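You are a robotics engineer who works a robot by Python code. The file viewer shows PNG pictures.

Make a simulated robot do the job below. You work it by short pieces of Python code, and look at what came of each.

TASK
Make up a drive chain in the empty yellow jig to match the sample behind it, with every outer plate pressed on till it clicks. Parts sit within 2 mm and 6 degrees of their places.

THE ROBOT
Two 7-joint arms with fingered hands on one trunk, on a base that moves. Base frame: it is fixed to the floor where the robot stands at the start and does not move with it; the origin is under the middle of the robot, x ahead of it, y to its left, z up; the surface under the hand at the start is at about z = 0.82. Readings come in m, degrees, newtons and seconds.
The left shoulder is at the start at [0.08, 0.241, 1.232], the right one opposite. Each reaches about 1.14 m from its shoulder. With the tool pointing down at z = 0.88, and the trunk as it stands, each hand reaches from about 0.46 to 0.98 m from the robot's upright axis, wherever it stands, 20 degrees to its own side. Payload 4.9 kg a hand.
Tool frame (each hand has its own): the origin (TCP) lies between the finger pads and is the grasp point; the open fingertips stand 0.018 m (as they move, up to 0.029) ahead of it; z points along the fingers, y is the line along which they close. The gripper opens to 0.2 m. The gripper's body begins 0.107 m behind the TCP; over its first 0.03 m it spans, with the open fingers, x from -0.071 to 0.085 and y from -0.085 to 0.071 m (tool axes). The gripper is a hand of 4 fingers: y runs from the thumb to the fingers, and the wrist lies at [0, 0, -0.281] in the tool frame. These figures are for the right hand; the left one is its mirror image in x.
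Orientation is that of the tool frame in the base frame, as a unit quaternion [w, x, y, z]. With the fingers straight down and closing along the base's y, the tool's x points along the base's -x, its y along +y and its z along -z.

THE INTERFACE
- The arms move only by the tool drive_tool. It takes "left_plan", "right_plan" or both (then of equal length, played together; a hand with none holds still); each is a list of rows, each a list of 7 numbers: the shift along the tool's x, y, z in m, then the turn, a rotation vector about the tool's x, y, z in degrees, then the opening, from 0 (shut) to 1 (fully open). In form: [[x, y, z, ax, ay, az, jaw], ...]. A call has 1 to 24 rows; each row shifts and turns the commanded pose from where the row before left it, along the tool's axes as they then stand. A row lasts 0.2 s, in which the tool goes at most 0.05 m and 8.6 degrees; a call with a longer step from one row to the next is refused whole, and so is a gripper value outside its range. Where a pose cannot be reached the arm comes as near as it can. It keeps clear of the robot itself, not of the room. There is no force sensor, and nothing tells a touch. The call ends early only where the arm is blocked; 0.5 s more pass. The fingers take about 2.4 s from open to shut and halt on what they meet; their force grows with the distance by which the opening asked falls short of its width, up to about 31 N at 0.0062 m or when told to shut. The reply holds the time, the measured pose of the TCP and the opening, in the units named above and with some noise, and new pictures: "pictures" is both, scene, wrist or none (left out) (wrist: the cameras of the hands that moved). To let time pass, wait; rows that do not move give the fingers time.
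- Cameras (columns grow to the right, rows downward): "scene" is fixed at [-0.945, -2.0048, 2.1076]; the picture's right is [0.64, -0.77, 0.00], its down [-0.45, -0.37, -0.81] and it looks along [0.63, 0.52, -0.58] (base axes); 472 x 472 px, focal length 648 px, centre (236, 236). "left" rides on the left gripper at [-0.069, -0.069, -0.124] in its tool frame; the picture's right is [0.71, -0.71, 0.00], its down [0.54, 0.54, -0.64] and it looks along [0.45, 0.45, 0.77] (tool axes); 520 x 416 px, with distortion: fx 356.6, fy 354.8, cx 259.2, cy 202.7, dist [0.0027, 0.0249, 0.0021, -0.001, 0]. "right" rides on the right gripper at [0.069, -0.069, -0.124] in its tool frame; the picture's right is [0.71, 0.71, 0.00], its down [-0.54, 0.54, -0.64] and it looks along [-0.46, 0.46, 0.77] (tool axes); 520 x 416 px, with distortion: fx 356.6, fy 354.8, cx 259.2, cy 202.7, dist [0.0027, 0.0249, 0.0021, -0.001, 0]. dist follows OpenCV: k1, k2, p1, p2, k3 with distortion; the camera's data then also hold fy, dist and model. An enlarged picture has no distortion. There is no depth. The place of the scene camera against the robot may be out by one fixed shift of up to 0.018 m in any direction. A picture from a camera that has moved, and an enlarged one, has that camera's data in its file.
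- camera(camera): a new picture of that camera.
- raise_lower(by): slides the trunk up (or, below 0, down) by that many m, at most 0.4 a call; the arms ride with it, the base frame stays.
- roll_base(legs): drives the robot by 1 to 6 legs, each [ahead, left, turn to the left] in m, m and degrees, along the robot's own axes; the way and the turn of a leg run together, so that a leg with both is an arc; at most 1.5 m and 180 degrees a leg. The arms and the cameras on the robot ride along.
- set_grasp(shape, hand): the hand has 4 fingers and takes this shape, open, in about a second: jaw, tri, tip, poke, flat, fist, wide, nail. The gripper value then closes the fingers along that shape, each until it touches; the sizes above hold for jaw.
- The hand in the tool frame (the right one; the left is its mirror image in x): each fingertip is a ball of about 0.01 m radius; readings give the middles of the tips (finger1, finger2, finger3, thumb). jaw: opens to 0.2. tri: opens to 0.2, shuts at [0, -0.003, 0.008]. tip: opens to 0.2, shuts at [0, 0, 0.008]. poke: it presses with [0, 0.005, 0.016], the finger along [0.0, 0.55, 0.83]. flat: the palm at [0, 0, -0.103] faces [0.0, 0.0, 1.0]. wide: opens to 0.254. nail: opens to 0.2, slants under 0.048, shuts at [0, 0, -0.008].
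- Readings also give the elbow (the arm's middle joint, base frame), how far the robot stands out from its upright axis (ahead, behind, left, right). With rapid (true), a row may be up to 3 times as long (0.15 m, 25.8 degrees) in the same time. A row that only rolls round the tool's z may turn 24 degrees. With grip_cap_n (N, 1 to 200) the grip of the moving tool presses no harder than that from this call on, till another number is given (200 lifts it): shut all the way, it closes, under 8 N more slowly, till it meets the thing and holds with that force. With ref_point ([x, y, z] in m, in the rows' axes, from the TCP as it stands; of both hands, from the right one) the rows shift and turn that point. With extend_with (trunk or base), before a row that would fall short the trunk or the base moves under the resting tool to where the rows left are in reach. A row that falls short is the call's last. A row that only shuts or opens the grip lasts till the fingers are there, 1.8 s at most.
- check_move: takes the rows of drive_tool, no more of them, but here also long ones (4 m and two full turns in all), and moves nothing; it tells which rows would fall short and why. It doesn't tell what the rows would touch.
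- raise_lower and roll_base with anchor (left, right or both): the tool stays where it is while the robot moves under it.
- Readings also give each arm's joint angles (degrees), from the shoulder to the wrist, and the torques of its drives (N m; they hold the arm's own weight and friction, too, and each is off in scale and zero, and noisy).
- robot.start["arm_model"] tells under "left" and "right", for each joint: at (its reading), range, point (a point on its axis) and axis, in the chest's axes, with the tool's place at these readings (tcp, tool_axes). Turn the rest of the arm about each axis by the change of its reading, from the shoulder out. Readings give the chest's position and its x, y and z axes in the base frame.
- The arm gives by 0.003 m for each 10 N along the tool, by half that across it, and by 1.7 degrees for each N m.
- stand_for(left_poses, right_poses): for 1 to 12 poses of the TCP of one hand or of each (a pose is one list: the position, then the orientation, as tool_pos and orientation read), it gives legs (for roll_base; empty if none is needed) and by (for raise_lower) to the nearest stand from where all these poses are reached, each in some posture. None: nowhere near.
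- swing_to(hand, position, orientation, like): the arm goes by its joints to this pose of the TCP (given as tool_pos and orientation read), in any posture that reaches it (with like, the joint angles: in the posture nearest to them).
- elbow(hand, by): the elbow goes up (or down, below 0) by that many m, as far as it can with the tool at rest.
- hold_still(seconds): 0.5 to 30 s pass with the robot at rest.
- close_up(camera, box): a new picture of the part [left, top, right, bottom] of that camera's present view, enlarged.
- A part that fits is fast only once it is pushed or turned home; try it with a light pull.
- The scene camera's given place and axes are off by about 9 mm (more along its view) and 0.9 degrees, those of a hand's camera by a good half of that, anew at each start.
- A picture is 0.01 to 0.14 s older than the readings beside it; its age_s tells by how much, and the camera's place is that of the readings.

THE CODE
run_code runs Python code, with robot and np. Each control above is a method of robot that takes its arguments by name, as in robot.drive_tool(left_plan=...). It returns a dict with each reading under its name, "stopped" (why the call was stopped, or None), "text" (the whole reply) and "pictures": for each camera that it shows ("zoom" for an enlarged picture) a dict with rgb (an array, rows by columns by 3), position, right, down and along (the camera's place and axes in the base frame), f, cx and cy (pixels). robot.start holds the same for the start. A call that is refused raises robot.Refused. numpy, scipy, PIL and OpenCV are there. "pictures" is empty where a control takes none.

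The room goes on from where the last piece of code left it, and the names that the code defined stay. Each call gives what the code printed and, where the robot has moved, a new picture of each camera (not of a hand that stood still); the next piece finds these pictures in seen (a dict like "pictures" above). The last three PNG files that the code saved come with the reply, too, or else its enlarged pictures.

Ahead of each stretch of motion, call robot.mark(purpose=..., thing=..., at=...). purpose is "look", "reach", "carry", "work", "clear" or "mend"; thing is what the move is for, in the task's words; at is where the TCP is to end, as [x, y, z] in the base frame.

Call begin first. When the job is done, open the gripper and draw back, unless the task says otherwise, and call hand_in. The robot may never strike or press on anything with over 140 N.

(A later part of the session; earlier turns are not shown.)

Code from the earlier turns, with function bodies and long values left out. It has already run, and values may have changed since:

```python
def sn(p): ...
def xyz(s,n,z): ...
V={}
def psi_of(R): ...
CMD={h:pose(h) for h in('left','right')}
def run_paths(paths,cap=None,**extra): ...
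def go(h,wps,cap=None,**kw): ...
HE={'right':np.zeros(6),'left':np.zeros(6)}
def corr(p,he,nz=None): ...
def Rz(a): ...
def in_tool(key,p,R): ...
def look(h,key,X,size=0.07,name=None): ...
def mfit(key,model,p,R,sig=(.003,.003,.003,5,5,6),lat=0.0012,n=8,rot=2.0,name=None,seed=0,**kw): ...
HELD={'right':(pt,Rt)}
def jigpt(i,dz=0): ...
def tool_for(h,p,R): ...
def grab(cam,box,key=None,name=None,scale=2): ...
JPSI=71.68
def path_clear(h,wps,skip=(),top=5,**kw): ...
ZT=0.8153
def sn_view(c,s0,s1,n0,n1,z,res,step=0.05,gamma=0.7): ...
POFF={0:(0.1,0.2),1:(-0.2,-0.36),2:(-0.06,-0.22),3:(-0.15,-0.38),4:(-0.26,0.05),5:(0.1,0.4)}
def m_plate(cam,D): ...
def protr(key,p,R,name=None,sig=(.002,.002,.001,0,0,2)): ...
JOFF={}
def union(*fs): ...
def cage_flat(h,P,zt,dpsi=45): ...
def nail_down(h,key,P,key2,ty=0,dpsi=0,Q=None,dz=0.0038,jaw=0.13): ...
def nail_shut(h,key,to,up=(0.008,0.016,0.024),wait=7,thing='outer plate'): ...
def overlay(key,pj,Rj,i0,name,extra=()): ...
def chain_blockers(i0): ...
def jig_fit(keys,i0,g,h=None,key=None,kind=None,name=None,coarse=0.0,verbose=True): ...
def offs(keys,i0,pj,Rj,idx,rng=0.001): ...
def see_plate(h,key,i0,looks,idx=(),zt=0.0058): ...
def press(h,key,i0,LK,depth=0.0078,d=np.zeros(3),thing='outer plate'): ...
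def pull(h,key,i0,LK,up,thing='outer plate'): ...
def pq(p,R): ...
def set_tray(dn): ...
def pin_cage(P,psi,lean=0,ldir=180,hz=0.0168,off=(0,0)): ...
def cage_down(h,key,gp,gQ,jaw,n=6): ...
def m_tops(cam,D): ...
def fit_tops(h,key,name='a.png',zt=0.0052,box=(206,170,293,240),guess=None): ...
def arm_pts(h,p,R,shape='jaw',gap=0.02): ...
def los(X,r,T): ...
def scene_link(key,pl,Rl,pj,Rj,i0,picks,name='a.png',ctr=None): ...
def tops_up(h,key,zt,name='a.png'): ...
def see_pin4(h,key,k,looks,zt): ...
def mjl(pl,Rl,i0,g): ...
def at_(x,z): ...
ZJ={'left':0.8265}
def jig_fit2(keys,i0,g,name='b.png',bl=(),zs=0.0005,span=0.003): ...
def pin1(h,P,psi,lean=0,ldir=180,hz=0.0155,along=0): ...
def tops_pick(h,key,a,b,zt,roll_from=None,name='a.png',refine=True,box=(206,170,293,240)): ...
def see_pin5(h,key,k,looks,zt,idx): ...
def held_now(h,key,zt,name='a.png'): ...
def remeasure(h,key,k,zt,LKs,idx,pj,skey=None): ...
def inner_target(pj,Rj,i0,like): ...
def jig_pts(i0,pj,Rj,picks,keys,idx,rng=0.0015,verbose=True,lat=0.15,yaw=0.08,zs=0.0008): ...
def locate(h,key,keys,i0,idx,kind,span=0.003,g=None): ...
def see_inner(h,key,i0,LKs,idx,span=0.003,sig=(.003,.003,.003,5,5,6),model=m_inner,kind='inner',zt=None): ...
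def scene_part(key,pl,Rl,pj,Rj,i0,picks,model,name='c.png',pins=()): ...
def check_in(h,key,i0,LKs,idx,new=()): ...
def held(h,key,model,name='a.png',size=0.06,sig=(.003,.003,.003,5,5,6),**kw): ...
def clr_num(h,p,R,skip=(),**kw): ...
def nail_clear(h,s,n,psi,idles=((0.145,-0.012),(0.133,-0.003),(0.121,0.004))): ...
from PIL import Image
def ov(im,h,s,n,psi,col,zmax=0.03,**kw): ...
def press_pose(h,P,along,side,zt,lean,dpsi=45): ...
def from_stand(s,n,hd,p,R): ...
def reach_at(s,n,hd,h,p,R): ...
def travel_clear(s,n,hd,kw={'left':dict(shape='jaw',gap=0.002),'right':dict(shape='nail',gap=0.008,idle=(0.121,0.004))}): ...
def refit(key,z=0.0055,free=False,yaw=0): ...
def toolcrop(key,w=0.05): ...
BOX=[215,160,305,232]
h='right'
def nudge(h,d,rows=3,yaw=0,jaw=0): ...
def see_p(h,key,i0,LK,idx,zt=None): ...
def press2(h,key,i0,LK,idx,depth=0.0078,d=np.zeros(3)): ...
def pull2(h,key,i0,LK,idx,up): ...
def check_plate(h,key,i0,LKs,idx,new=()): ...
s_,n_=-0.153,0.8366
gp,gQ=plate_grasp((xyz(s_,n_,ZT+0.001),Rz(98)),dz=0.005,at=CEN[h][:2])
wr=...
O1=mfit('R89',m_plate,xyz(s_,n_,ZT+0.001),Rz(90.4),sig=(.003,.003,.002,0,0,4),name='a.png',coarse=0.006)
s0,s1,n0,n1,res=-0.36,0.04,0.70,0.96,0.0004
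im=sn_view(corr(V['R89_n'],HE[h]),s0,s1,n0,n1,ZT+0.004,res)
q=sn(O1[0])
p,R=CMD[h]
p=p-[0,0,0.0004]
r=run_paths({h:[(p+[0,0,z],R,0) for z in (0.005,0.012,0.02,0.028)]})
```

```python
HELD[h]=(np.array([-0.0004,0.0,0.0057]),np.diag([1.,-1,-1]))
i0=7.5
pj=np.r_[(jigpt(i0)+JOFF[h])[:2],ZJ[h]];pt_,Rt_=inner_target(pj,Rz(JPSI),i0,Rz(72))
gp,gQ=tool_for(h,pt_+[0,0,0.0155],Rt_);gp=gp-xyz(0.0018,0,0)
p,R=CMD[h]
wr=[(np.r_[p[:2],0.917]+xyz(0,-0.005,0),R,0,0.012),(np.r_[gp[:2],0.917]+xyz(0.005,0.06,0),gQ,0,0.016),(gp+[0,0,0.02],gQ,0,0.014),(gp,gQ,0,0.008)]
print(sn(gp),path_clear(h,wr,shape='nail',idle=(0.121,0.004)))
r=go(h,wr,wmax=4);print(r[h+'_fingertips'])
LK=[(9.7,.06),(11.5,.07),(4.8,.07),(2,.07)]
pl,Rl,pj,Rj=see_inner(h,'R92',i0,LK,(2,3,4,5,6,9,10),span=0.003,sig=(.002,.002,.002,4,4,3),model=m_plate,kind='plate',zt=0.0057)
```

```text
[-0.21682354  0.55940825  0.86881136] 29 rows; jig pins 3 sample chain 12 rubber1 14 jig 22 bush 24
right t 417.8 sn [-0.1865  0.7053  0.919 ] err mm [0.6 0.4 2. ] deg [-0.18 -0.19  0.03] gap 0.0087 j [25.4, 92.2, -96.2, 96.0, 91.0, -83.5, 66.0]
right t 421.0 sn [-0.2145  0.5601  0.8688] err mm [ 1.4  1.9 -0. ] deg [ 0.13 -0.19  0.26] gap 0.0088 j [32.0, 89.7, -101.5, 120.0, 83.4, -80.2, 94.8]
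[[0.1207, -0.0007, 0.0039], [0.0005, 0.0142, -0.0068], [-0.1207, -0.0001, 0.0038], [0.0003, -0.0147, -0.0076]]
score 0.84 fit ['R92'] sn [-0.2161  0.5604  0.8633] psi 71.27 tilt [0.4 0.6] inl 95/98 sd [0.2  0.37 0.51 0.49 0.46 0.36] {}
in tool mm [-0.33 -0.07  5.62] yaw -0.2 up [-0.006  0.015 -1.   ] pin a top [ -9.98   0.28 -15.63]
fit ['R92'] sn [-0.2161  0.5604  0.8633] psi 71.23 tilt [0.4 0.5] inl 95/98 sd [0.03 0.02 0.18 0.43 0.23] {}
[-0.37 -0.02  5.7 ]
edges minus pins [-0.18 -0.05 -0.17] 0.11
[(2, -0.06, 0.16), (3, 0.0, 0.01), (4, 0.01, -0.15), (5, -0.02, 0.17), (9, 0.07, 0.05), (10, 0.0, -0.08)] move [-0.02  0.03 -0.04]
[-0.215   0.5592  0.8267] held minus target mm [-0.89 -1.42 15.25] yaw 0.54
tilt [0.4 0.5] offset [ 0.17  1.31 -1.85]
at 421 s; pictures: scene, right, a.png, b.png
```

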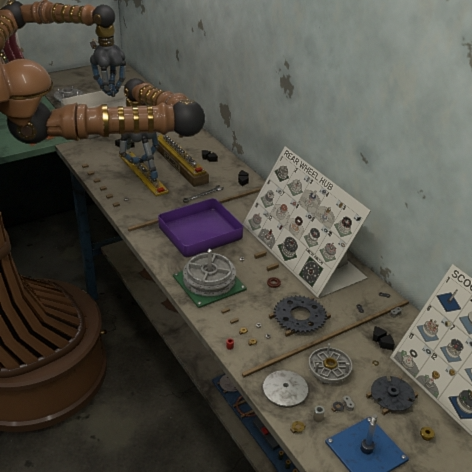

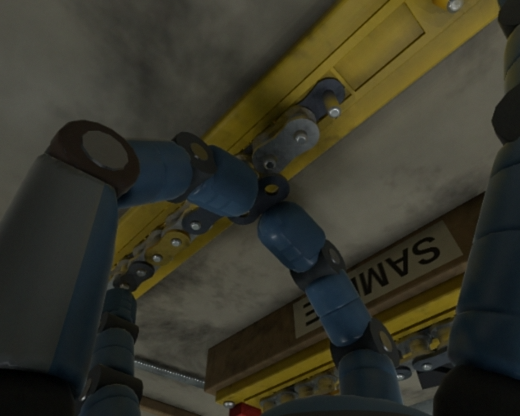

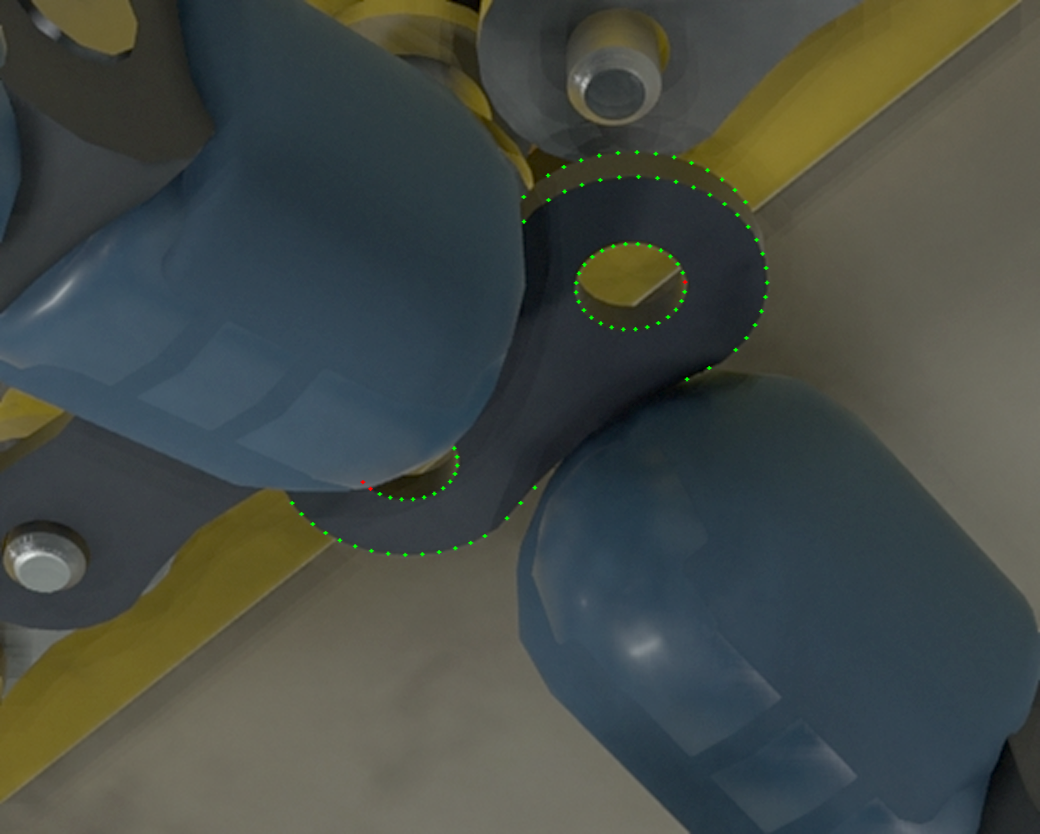

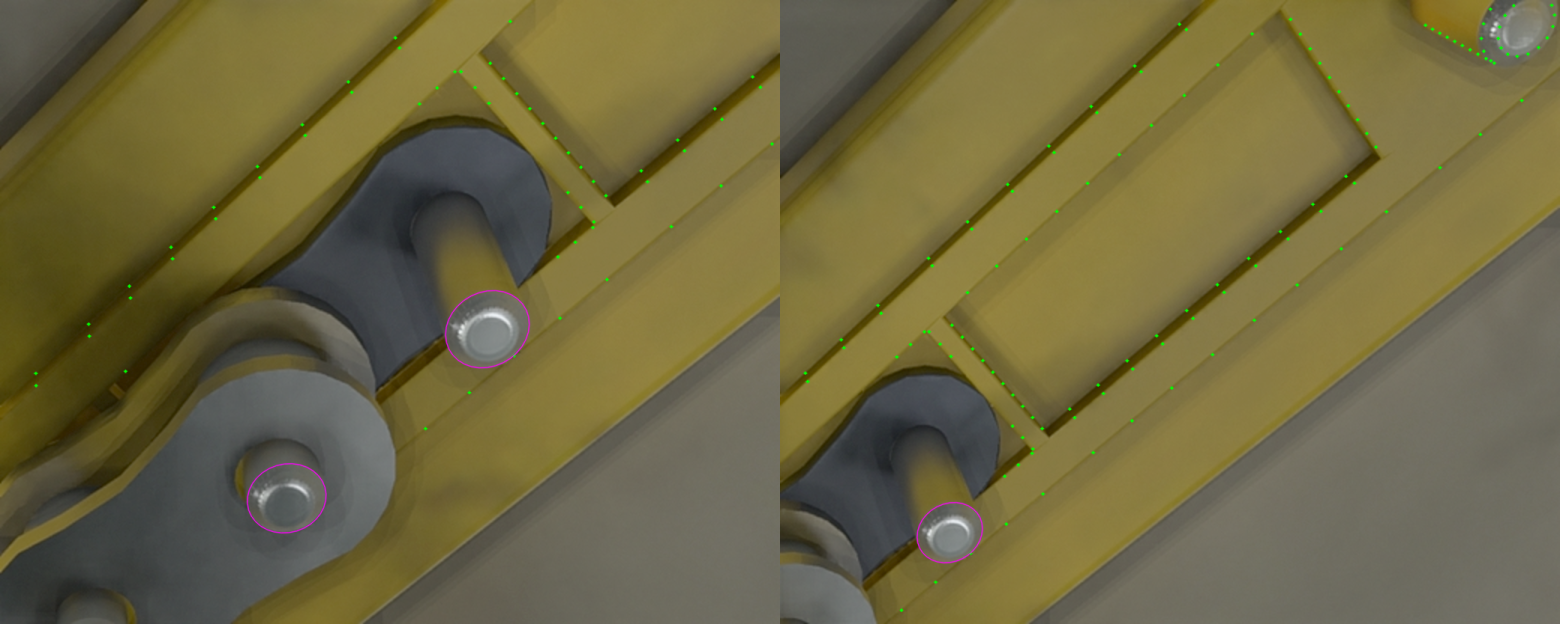

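```python
offs(['R92','R92k'],i0,pj,Rj,(8,9,10,5))
p,R=CMD[h];d=Rj@np.array([0.7,1.0,-1.5])*1e-3
r=run_paths({h:[(p+d,Rz(-0.4)@R,0)]*5},cap=2);print(r[h+'_fingertips'])
grab(h,BOX,'R93');refit('R93',free=True)
```

```text
R92 {8: (-0.2, 0.27), 9: (0.47, -0.56), 10: (0.45, -0.46)}
right t 422.4 sn [-0.2141  0.559   0.868 ] err mm [1.2 1.8 0.7] deg [-0.03 -0.16  0.09] gap 0.0091 j [31.8, 89.5, -101.5, 119.9, 83.3, -80.2, 95.4]
[[0.1346, 0.0002, -0.0046], [0.0001, 0.0149, -0.008], [-0.1343, 0.0002, -0.0051], [0.0003, -0.0147, -0.0076]]
R93 score 0.85 [-0.38  0.27  5.54] up [-0.004 -0.031 -1.   ] tool z axis [ 0.001  0.003 -1.   ]
at 422 s; pictures: scene, 1270_zoom.png
```

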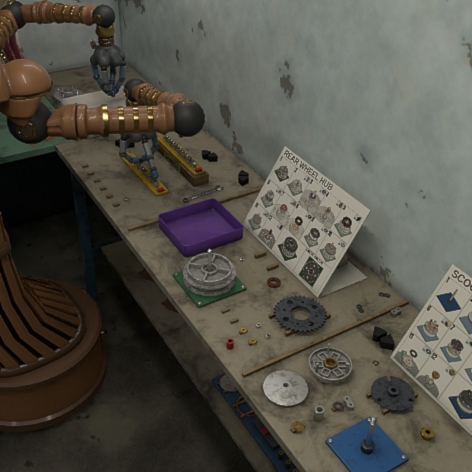

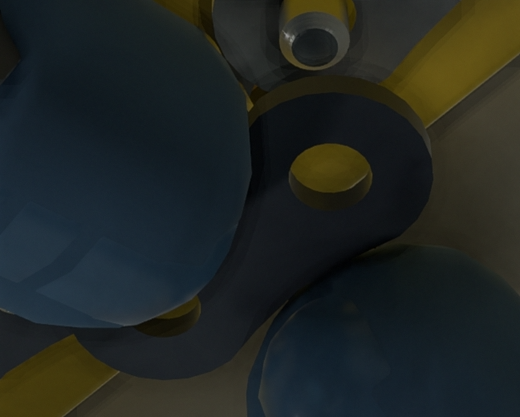

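```python
POFF[8]=(-.17,.25)
p,R=CMD[h]
r=run_paths({h:[(p+[0,0,-z],R,0) for z in (0.004,0.008,0.0105,0.0118)]});print(r[h+'_fingertips'])
LK=[(9.7,.06),(11.5,.07),(4.8,.07),(2,.07)];IDX=(2,3,4,5,6,9,10)
HELD[h]=(np.array([-0.0004,0.0003,0.0056]),HELD[h][1])
pl,Rl,pj,Rj=see_p(h,'R94',i0,LK,IDX,zt=0.0056)
```

```text
right t 423.5 sn [-0.2133  0.5584  0.855 ] err mm [ 0.9  2.7 -0.5] deg [-0.03 -0.16  0.09] gap 0.0091 j [31.6, 89.3, -102.8, 119.7, 82.5, -79.2, 95.6]
[[0.1366, -0.0003, -0.0055], [0.0001, 0.0149, -0.008], [-0.136, -0.0003, -0.0043], [0.0003, -0.0147, -0.0076]]
score 0.81 fit ['R94'] sn [-0.2157  0.5593  0.8488] psi 70.38 tilt [ 0.1 -2. ] inl 98/105 sd [0.2  0.37 0.5  0.48 0.56 0.32] {}
in tool mm [-0.42  0.29  5.56] yaw 0.1 up [-0.002 -0.032 -0.999] pin a top [ -9.98  -0.4  -15.72]
fit ['R94'] sn [-0.2157  0.5593  0.8488] psi 70.34 tilt [ 0.1 -2.1] inl 97/105 sd [0.03 0.03 0.22 0.53 0.24] {}
[-0.44  0.31  5.6 ]
edges minus pins [-0.25 -0.14 -0.28] 0.07
[(2, -0.09, 0.13), (3, 0.04, -0.0), (4, 0.06, -0.18), (5, -0.02, 0.12), (6, -0.09, 0.05), (9, 0.04, 0.06), (10, 0.04, -0.06)] move [-0.12  0.05 -0.13]
[-0.2154  0.5589  0.8249] held minus target mm [-0.16 -0.74  2.6 ] yaw -0.90
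tilt [ 0.1 -2.1] offset [ 0.28  1.23 -1.3 ]
at 424 s; pictures: scene, right, a.png, b.png
```

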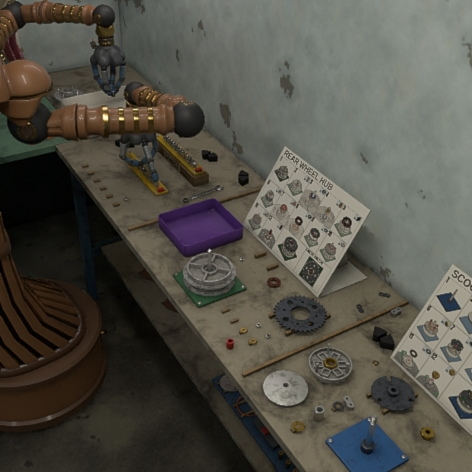

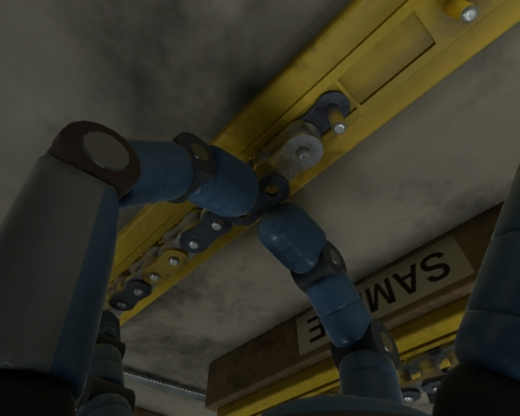

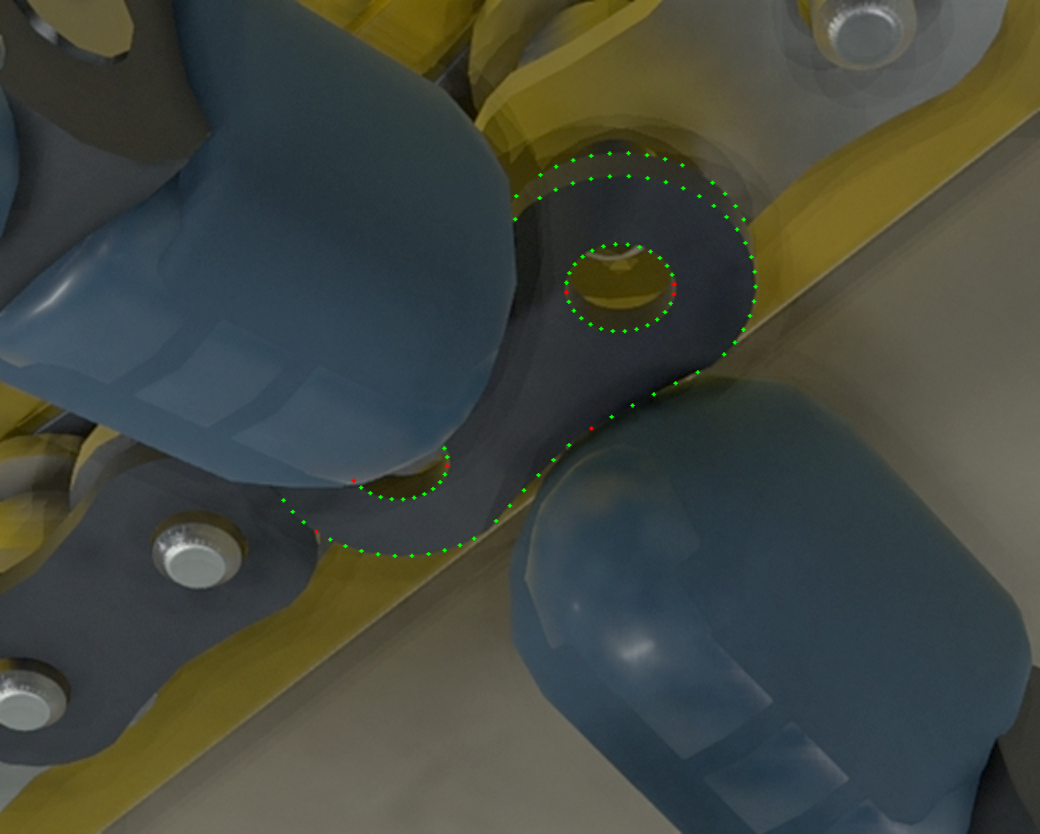

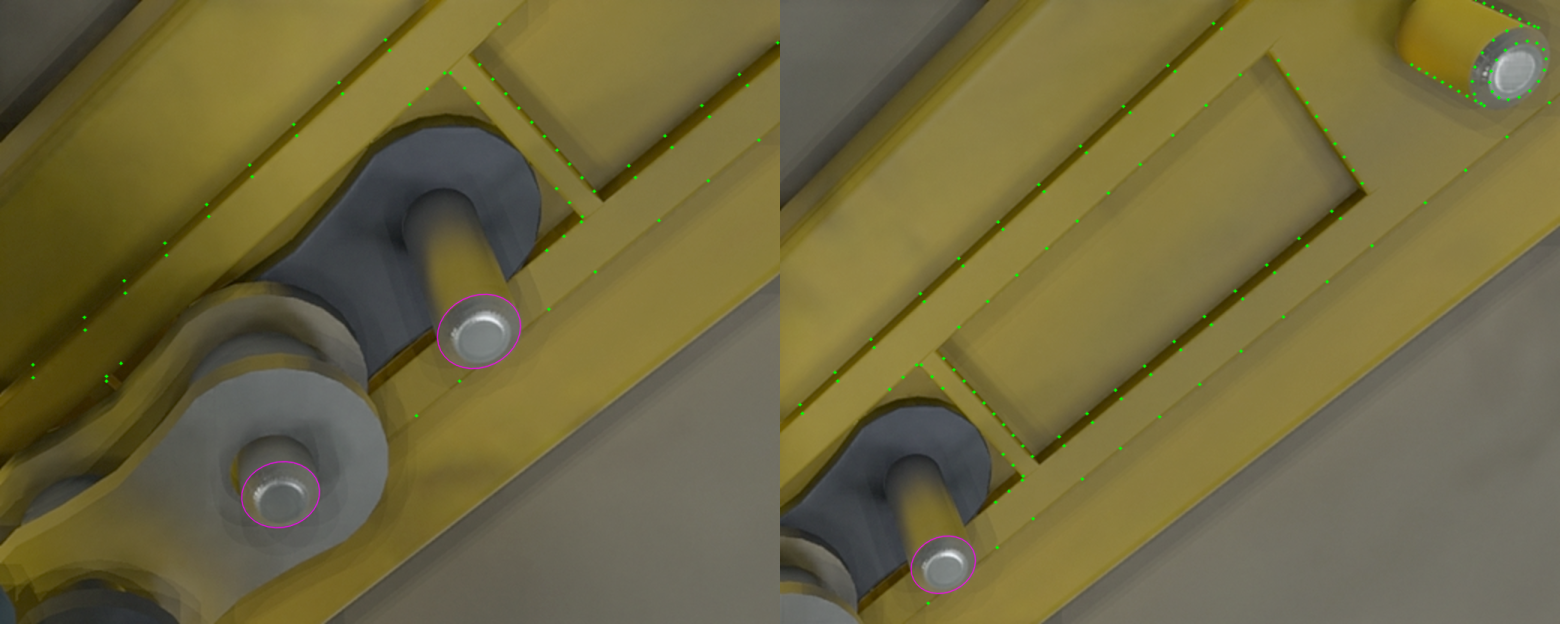

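```python
nudge(h,Rj@np.array([0.1,0.55,-1.5])*1e-3,yaw=0.7)
pl,Rl,pj,Rj=see_p(h,'R95',i0,LK,IDX,zt=0.0056)
```

```text
right t 424.3 sn [-0.2139  0.5577  0.8544] err mm [0.5 2.1 0.4] deg [-0.09 -0.07  0.12] gap 0.0091 j [31.6, 89.2, -102.9, 119.7, 82.4, -79.2, 95.1]
score 0.80 fit ['R95'] sn [-0.2149  0.5591  0.8477] psi 71.02 tilt [0.3 2.8] inl 97/105 sd [0.22 0.4  0.54 0.49 0.45 0.34] {}
in tool mm [-0.32  0.59  5.37] yaw -0.0 up [-0.003  0.05  -0.999] pin a top [ -9.92   1.66 -15.88]
fit ['R95'] sn [-0.215   0.5593  0.8475] psi 70.93 tilt [0.2 2.6] inl 96/105 sd [0.03 0.03 0.23 0.43 0.25] {}
[-0.45  0.73  5.6 ]
edges minus pins [-0.03  0.08  0.11] 0.11
[(2, 0.05, 0.18), (3, 0.07, -0.05), (4, 0.05, -0.17), (5, -0.08, 0.06), (6, -0.08, 0.07), (9, -0.02, -0.04), (10, 0.02, -0.14)] move [ 0.01 -0.02 -0.01]
[-0.2144  0.5592  0.825 ] held minus target mm [-0.43 -0.32  1.18] yaw -0.26
tilt [0.2 2.6] offset [-0.09  0.95 -1.22]
at 424 s; pictures: scene, a.png, b.png
```

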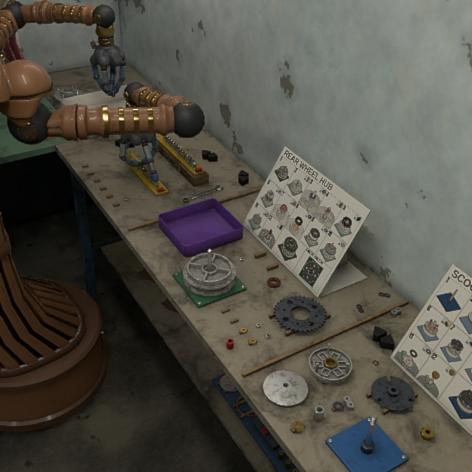

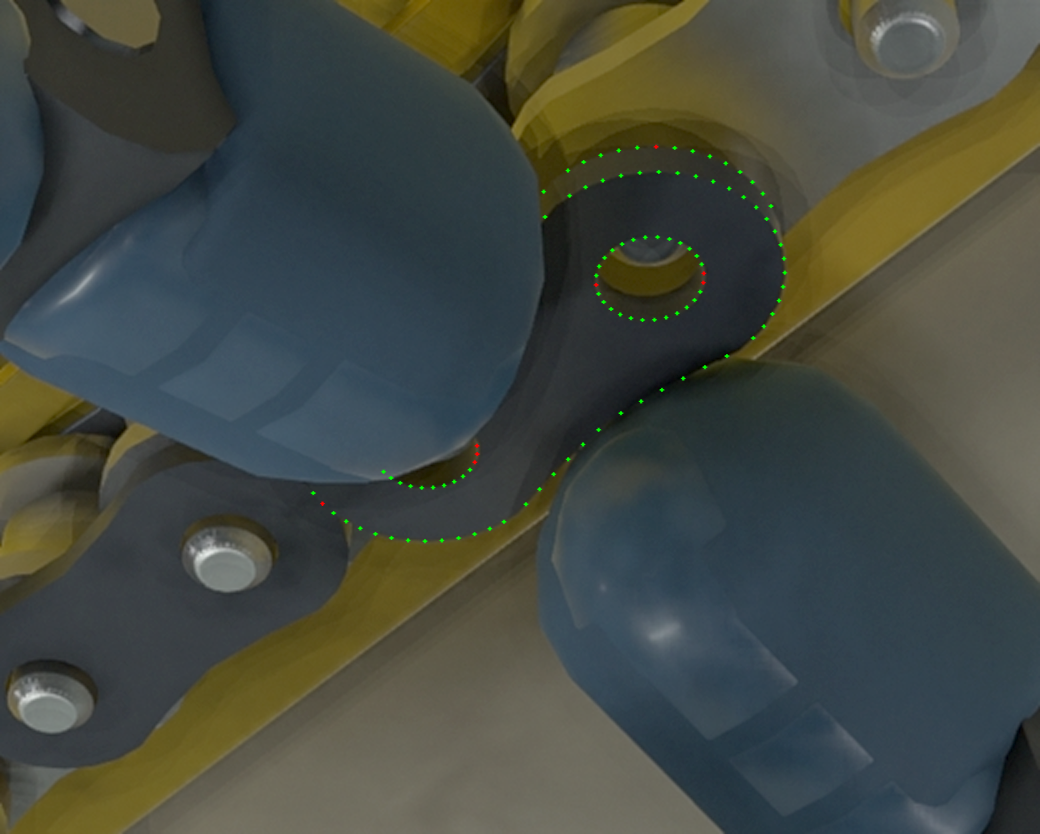

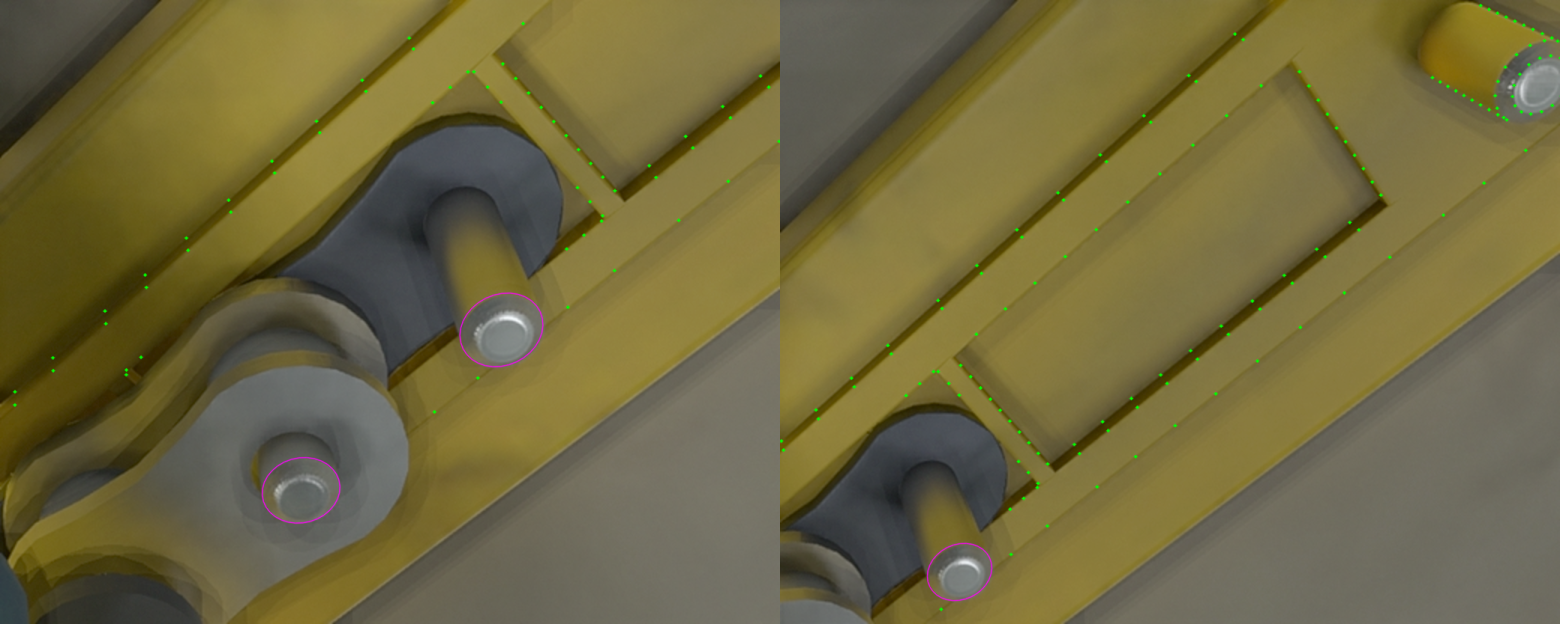

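```python
p,R=CMD[h];d=Rj@np.array([0.25,0.15,0])*1e-3
r=run_paths({h:[(p+d-[0,0,z],R,0) for z in (0.0012,0.0024,0.0034,0.0034)]});print(r[h+'_fingertips'],r[h+'_joint torques'])
pl,Rl,pj,Rj=see_p(h,'R96',i0,LK,IDX)
```

```text
right t 425.2 sn [-0.213   0.5564  0.8512] err mm [-0.3  3.   0.6] deg [-0.19 -0.13 -0.04] gap 0.0092 j [31.5, 89.0, -103.2, 119.6, 82.1, -79.1, 95.2]
[[0.1366, -0.0003, -0.0055], [-0.0003, 0.0149, -0.0074], [-0.136, -0.0003, -0.0043], [0.0003, -0.0147, -0.0076]] [-0.91, 30.9, 13.37, 3.48, 0.26, 0.02, -0.31]
score 0.81 fit ['R96'] sn [-0.2153  0.5598  0.8445] psi 70.96 tilt [0.  2.6] inl 96/104 sd [0.22 0.4  0.54 0.52 0.46 0.35] {}
in tool mm [-0.39  0.64  5.51] yaw 0.1 up [-0.001  0.047 -0.999] pin a top [ -9.93   1.63 -15.78]
edges minus pins [0.39 0.22 0.34] 0.09
[(2, -0.03, 0.06), (3, 0.05, -0.03), (4, 0.03, -0.21), (5, 0.06, 0.06), (6, 0.06, 0.01), (9, -0.08, -0.05), (10, -0.12, -0.18)] move [ 0.09 -0.09  0.11]
[-0.2153  0.5603  0.8248] held minus target mm [ 0.08  0.17 -1.57] yaw -0.34
tilt [0.  2.6] offset [ 0.12  0.7  -0.66]
at 425 s; pictures: scene, right, a.png, b.png
```

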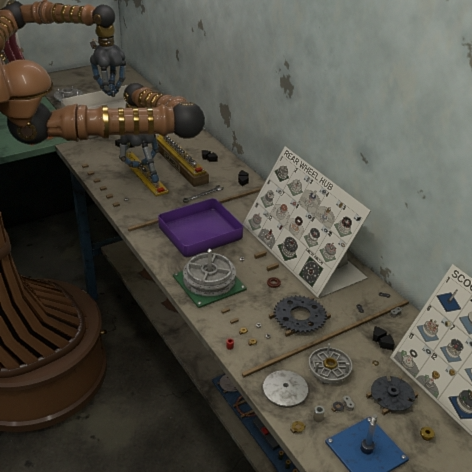

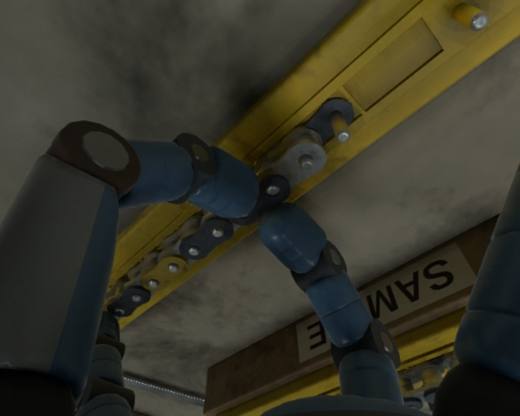

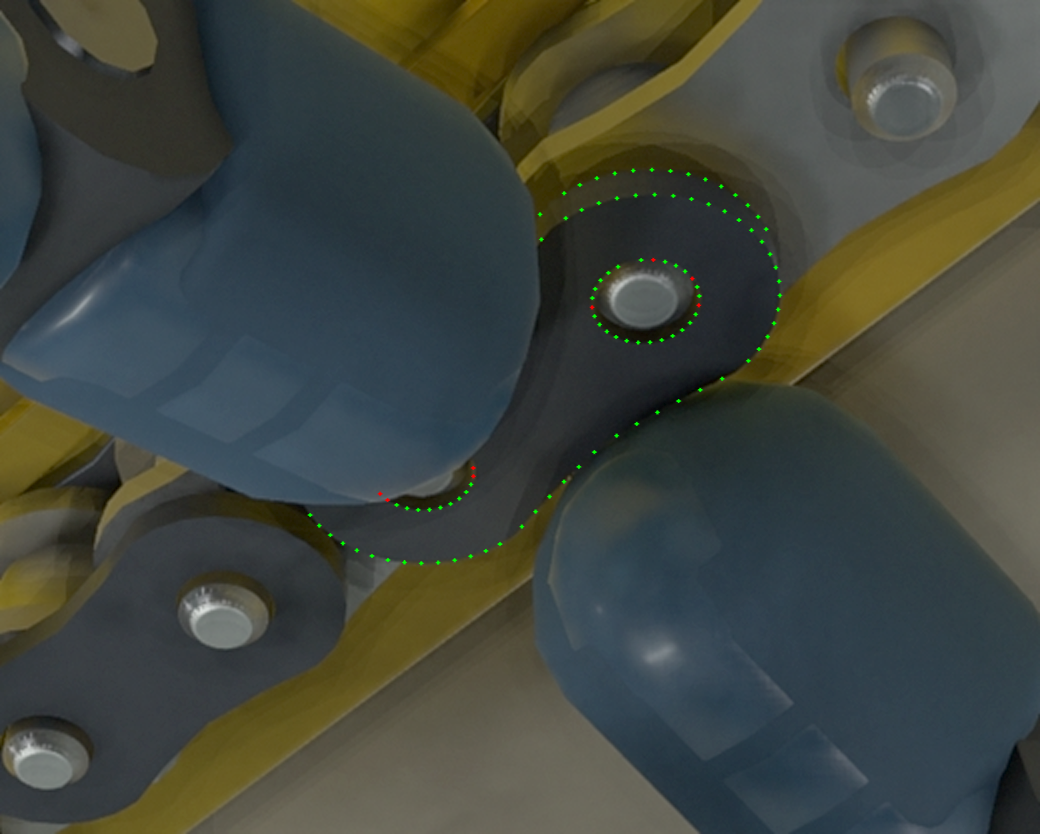

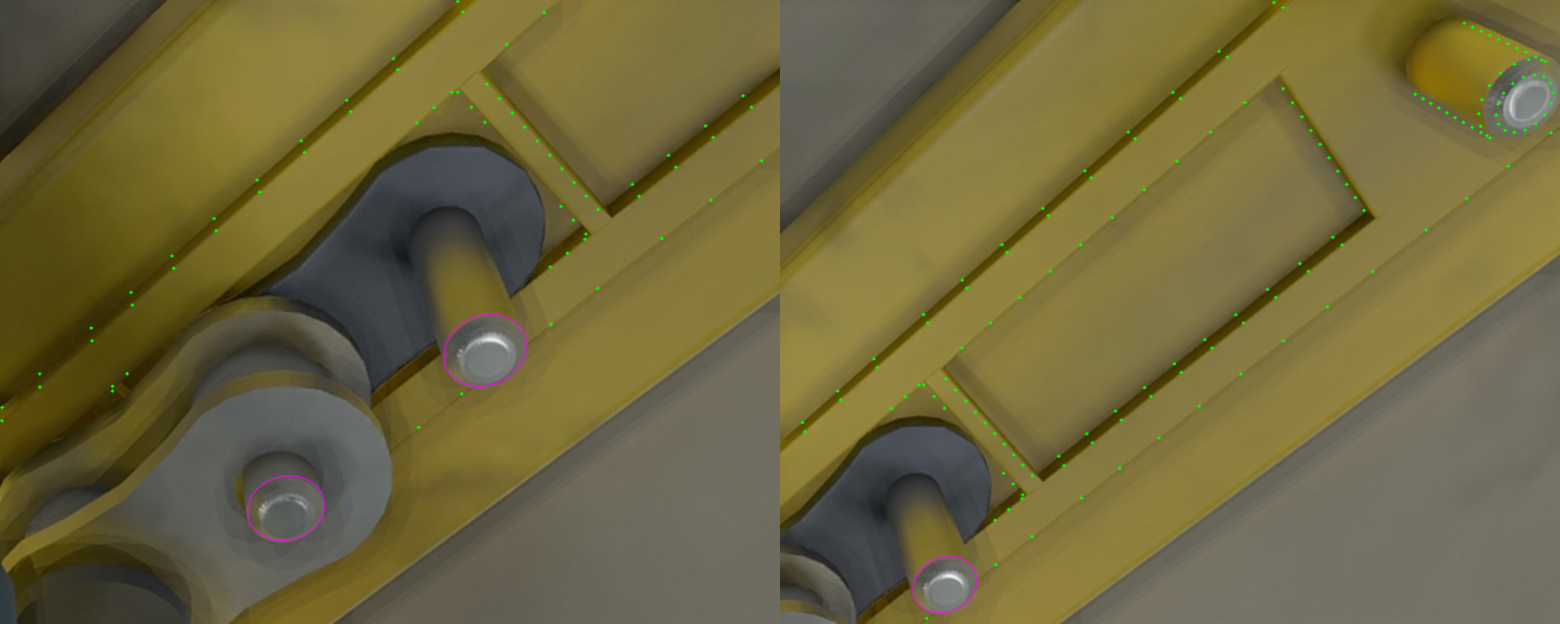

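```python
def press3(h,key,i0,LK,idx,depth=0.0078,d=np.zeros(3),cap=4.5):
    p,R=CMD[h];robot.mark(purpose='work',thing='press the outer plate till it clicks',at=list(p-[0,0,0.002]))
    r=run_paths({h:[(p+d-[0,0,depth*k],R,0) for k in(0.08,0.16,0.3,0.5,0.75,1,1)]},cap=cap);print(r[h+'_fingertips'],r[h+'_joint torques'])
    q=see_p(h,key,i0,LK,idx);protr(key,q[0],q[1],'a.png');return q
pl,Rl,pj,Rj=press3(h,'R97',i0,LK,IDX)
```

```text
right t 426.7 sn [-0.2145  0.557   0.8482] err mm [-0.2  1.4  5.4] deg [-0.89  0.07 -0.14] gap 0.0099 j [31.0, 88.8, -103.5, 119.0, 82.0, -79.6, 95.3]
[[0.1245, 0.0001, 0.0015], [0.0004, 0.0145, -0.0078], [-0.1357, -0.0008, -0.0045], [0.0003, -0.0147, -0.0076]] [-0.89, 27.71, 8.74, 2.51, -0.31, 0.48, -0.11]
score 0.66 fit ['R97'] sn [-0.2165  0.5586  0.8431] psi 70.95 tilt [-0.   0.8] inl 83/96 sd [0.22 0.42 0.54 0.51 0.55 0.37] {}
in tool mm [-0.14  0.25  4.77] yaw -0.1 up [-0.017  0.018 -1.   ] pin a top [-10.02   0.66 -16.37]
edges minus pins [-0.03  0.12  0.05] 0.03
[(2, -0.13, 0.03), (3, 0.01, -0.04), (4, 0.08, -0.26), (5, 0.09, 0.07), (6, 0.26, 0.07), (9, -0.11, -0.02), (10, -0.08, -0.13)] move [ 0.07 -0.03  0.07]
[-0.2166  0.5587  0.8256] held minus target mm [ 0.21 -0.13 -3.81] yaw -0.37
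tilt [-0.   0.8] offset [0.08 1.38 4.15]
[(0.6, np.float64(1.17)), (0.82, np.float64(1.93)), (0.82, np.float64(1.93)), (0.82, np.float64(1.93))]
fit ['R97'] sn [-0.2165  0.5586  0.8431] psi 70.83 tilt [-0.   0.8] inl 109/115 sd [0.08 0.13 0.18 0.18] {'pr': np.float64(1.93)}
at 427 s; pictures: scene, b.png, a.png
```

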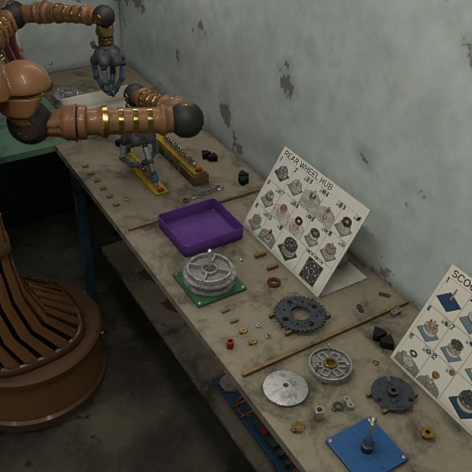

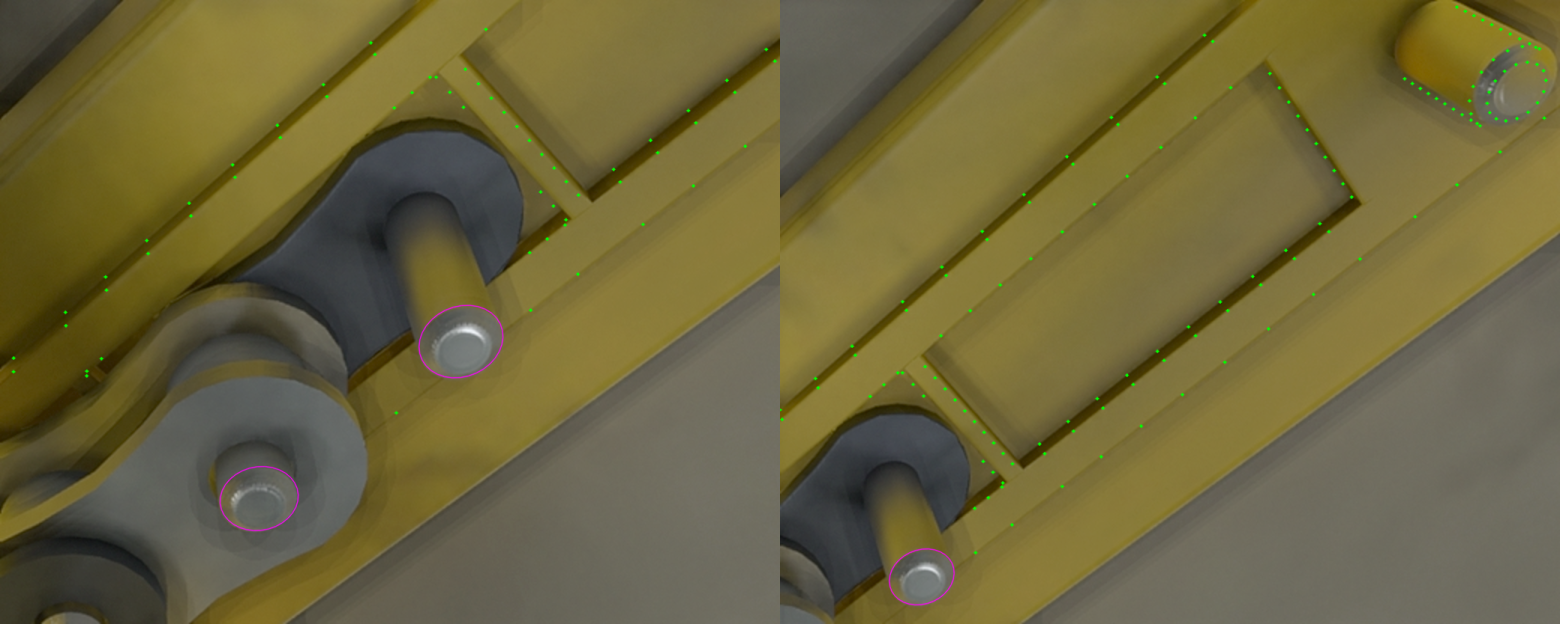

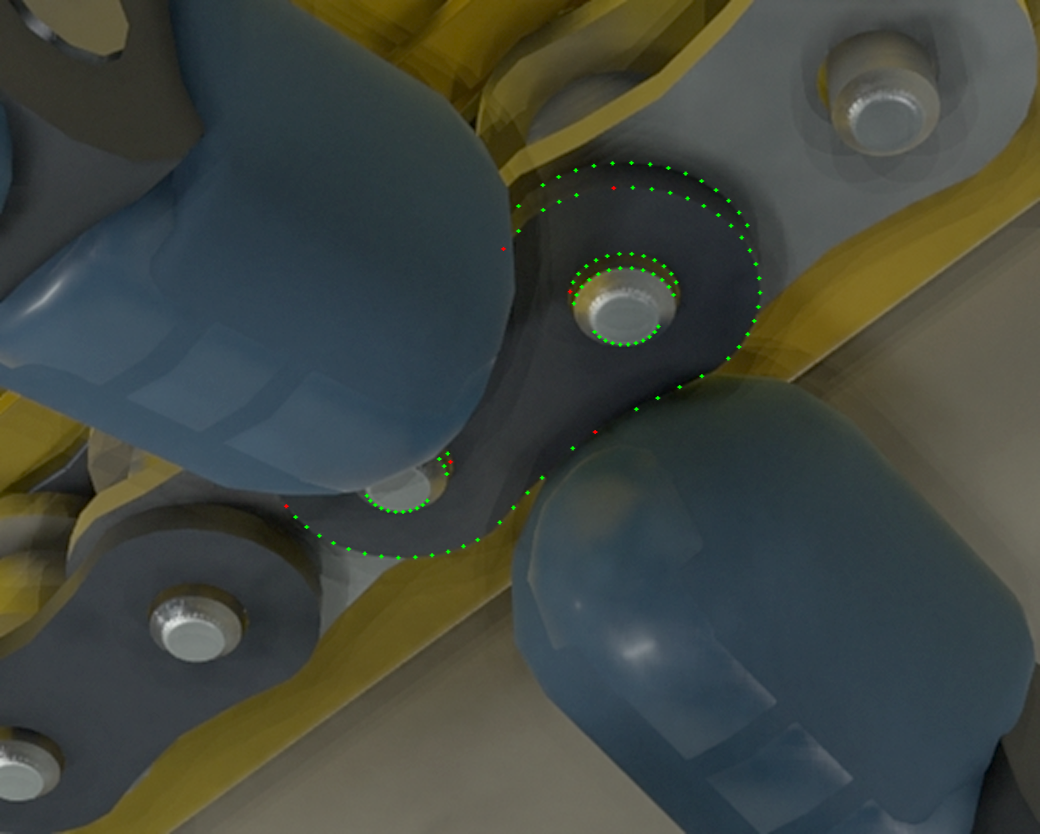

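```python
pl,Rl,pj,Rj=pull2(h,'R98',i0,LK,(2,3,4,10,13),0.0068)
```

```text
right t 427.9 sn [-0.2153  0.5579  0.8488] err mm [ 0.4  0.4 -0.8] deg [-0.73  0.04 -0.2 ] gap 0.0087 j [31.2, 88.9, -103.3, 119.3, 82.1, -79.7, 95.4]
[[0.1245, 0.0001, 0.0015], [0.0004, 0.0145, -0.0078], [-0.1343, -0.0003, -0.0037], [0.0003, -0.0147, -0.0076]] [-0.31, 30.19, 13.91, 4.75, 0.09, 0.76, -0.24]
score 0.68 fit ['R98'] sn [-0.2171  0.5591  0.8433] psi 71.05 tilt [1.1 0.9] inl 84/97 sd [0.18 0.35 0.47 0.45 0.54 0.35] {}
in tool mm [-0.07  0.37  5.52] yaw -0.1 up [-0.031  0.018 -0.999] pin a top [-10.25   0.77 -15.48]
edges minus pins [-0.22  0.33  0.41] 0.04
[(2, 0.11, 0.0), (3, -0.01, 0.04), (4, 0.01, -0.19), (10, -0.39, -0.09)] move [ 0.42 -0.06  0.34]
[-0.2168  0.5594  0.8251] held minus target mm [-0.14 -0.08 -3.06] yaw -0.31
tilt [1.1 0.9] offset [-0.35  1.21 -1.14]
[(0.69, np.float64(0.56)), (0.83, np.float64(1.9)), (0.83, np.float64(1.9)), (0.83, np.float64(1.9))]
fit ['R98'] sn [-0.2171  0.5591  0.8433] psi 70.92 tilt [1.1 0.9] inl 111/114 sd [0.08 0.13 0.18 0.17] {'pr': np.float64(1.9)}
at 428 s; pictures: scene, a.png, b.png, c.png
```

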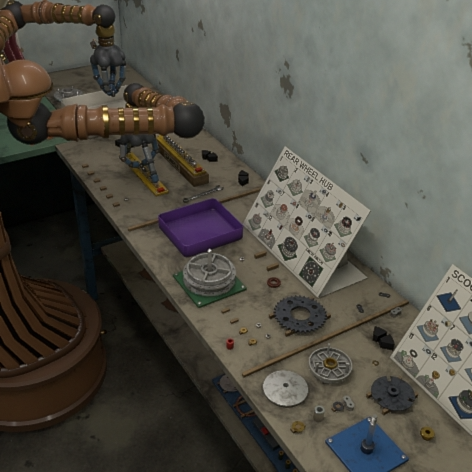

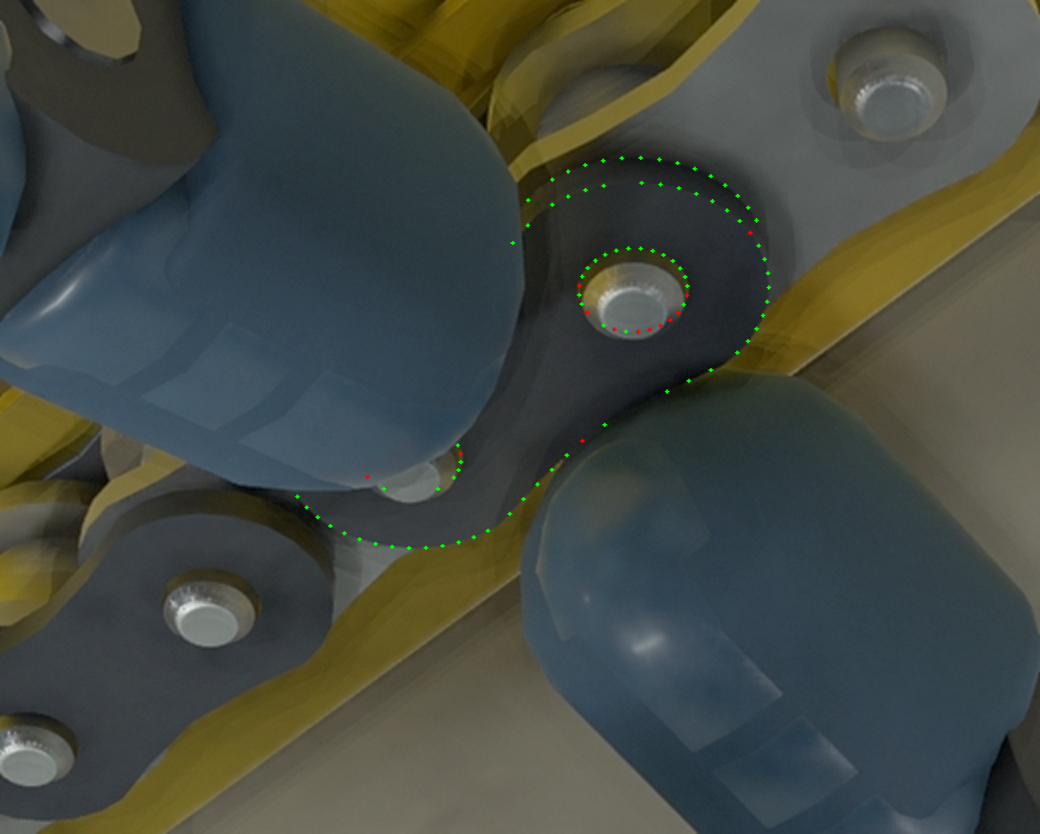

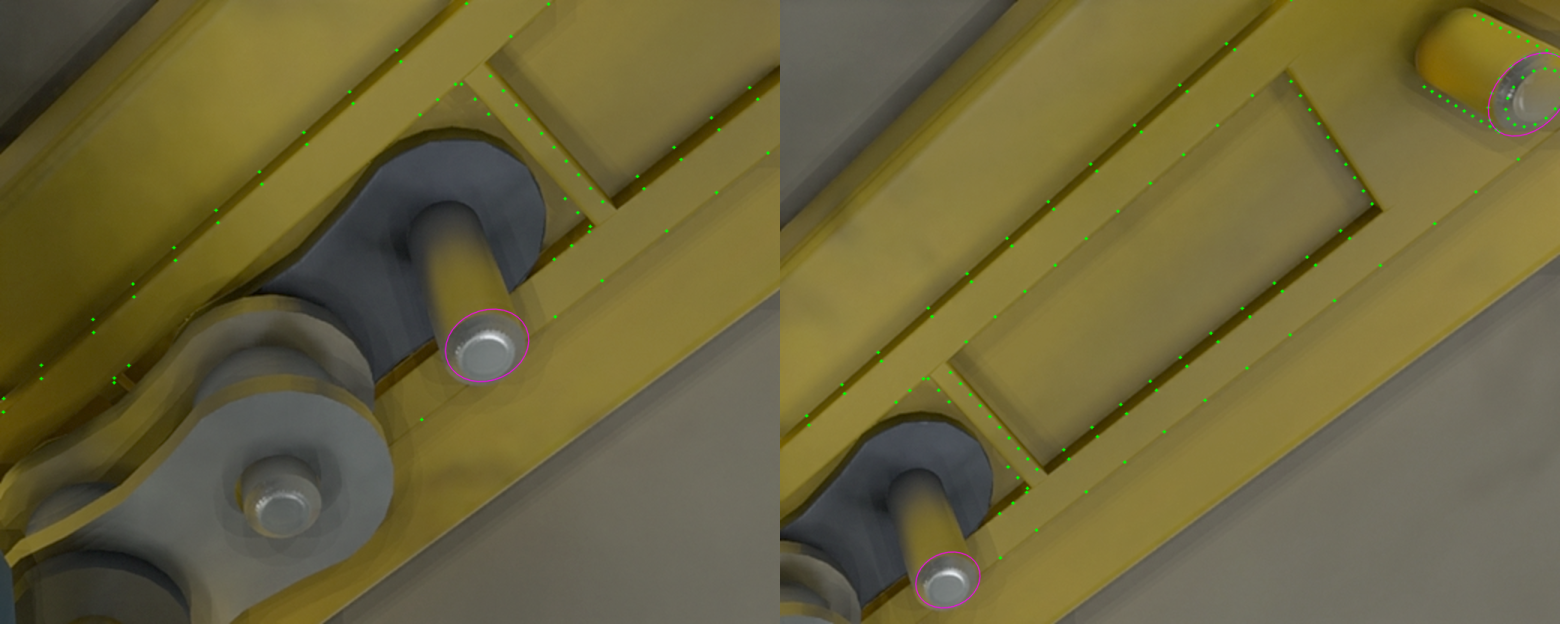

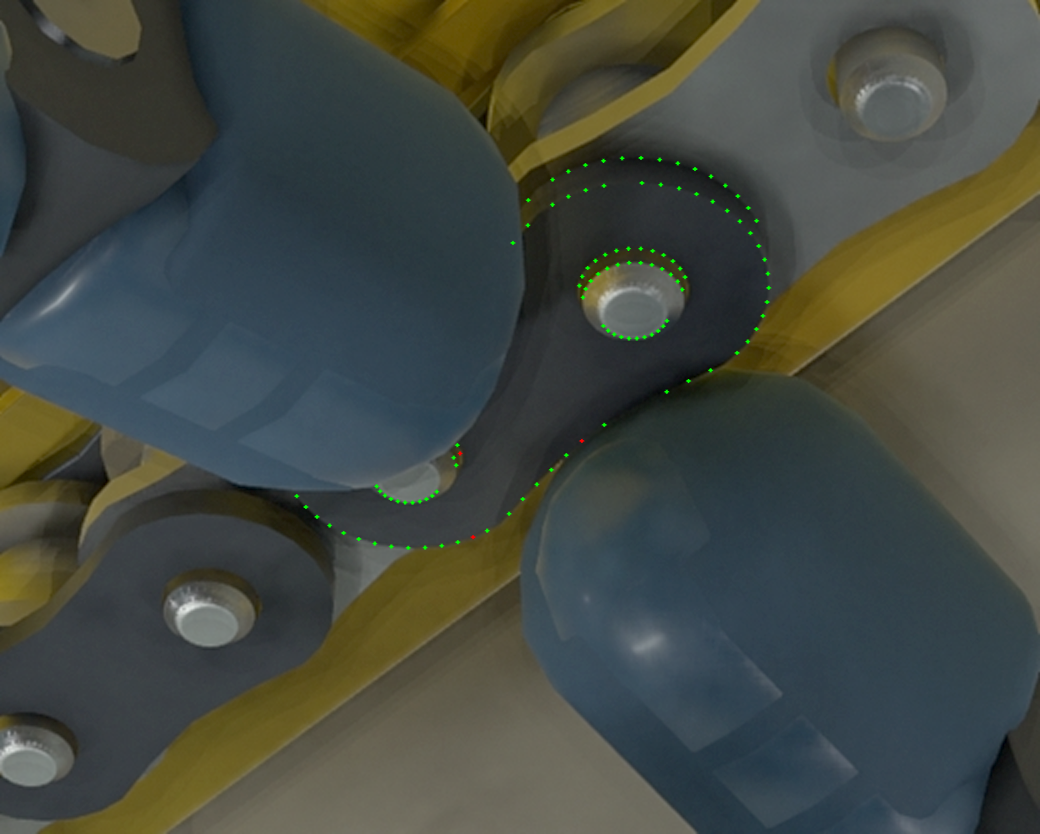

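```python
pl,Rl,pj,Rj=pull2(h,'R99',i0,LK,(2,3,4,10),0.0013)
```

```text
right t 428.5 sn [-0.2138  0.5583  0.8504] err mm [ 1.2  1.7 -0.5] deg [-0.64  0.11 -0.2 ] gap 0.0086 j [31.3, 88.9, -103.1, 119.4, 82.1, -79.6, 95.2]
[[0.1245, 0.0001, 0.0015], [0.001, 0.0154, -0.0075], [-0.134, -0.0011, -0.0044], [0.0003, -0.0147, -0.0076]] [-0.75, 30.77, 14.98, 4.84, -0.05, 1.05, -0.34]
score 0.70 fit ['R99'] sn [-0.2164  0.5597  0.8446] psi 70.86 tilt [1.9 1.8] inl 87/99 sd [0.21 0.4  0.54 0.49 0.57 0.49] {}
in tool mm [-0.13  0.48  5.79] yaw 0.0 up [-0.042  0.033 -0.999] pin a top [-10.55   1.18 -15.09]
edges minus pins [-0.15  0.44  0.6 ] 0.00
[(2, 0.14, 0.04), (3, -0.06, 0.01), (4, 0.02, -0.12), (10, -0.62, -0.07)] move [ 0.74 -0.04  0.62]
[-0.2161  0.5597  0.8252] held minus target mm [-0.12 -0.35 -1.94] yaw -0.45
tilt [1.9 1.8] offset [-0.29  1.38 -1.06]
[(0.7, np.float64(0.57)), (0.85, np.float64(1.89)), (0.85, np.float64(1.89)), (0.85, np.float64(1.89))]
fit ['R99'] sn [-0.2163  0.5596  0.8447] psi 70.64 tilt [1.9 1.8] inl 110/115 sd [0.08 0.13 0.19 0.16] {'pr': np.float64(1.89)}
at 429 s; pictures: scene, a.png, b.png, c.png
```

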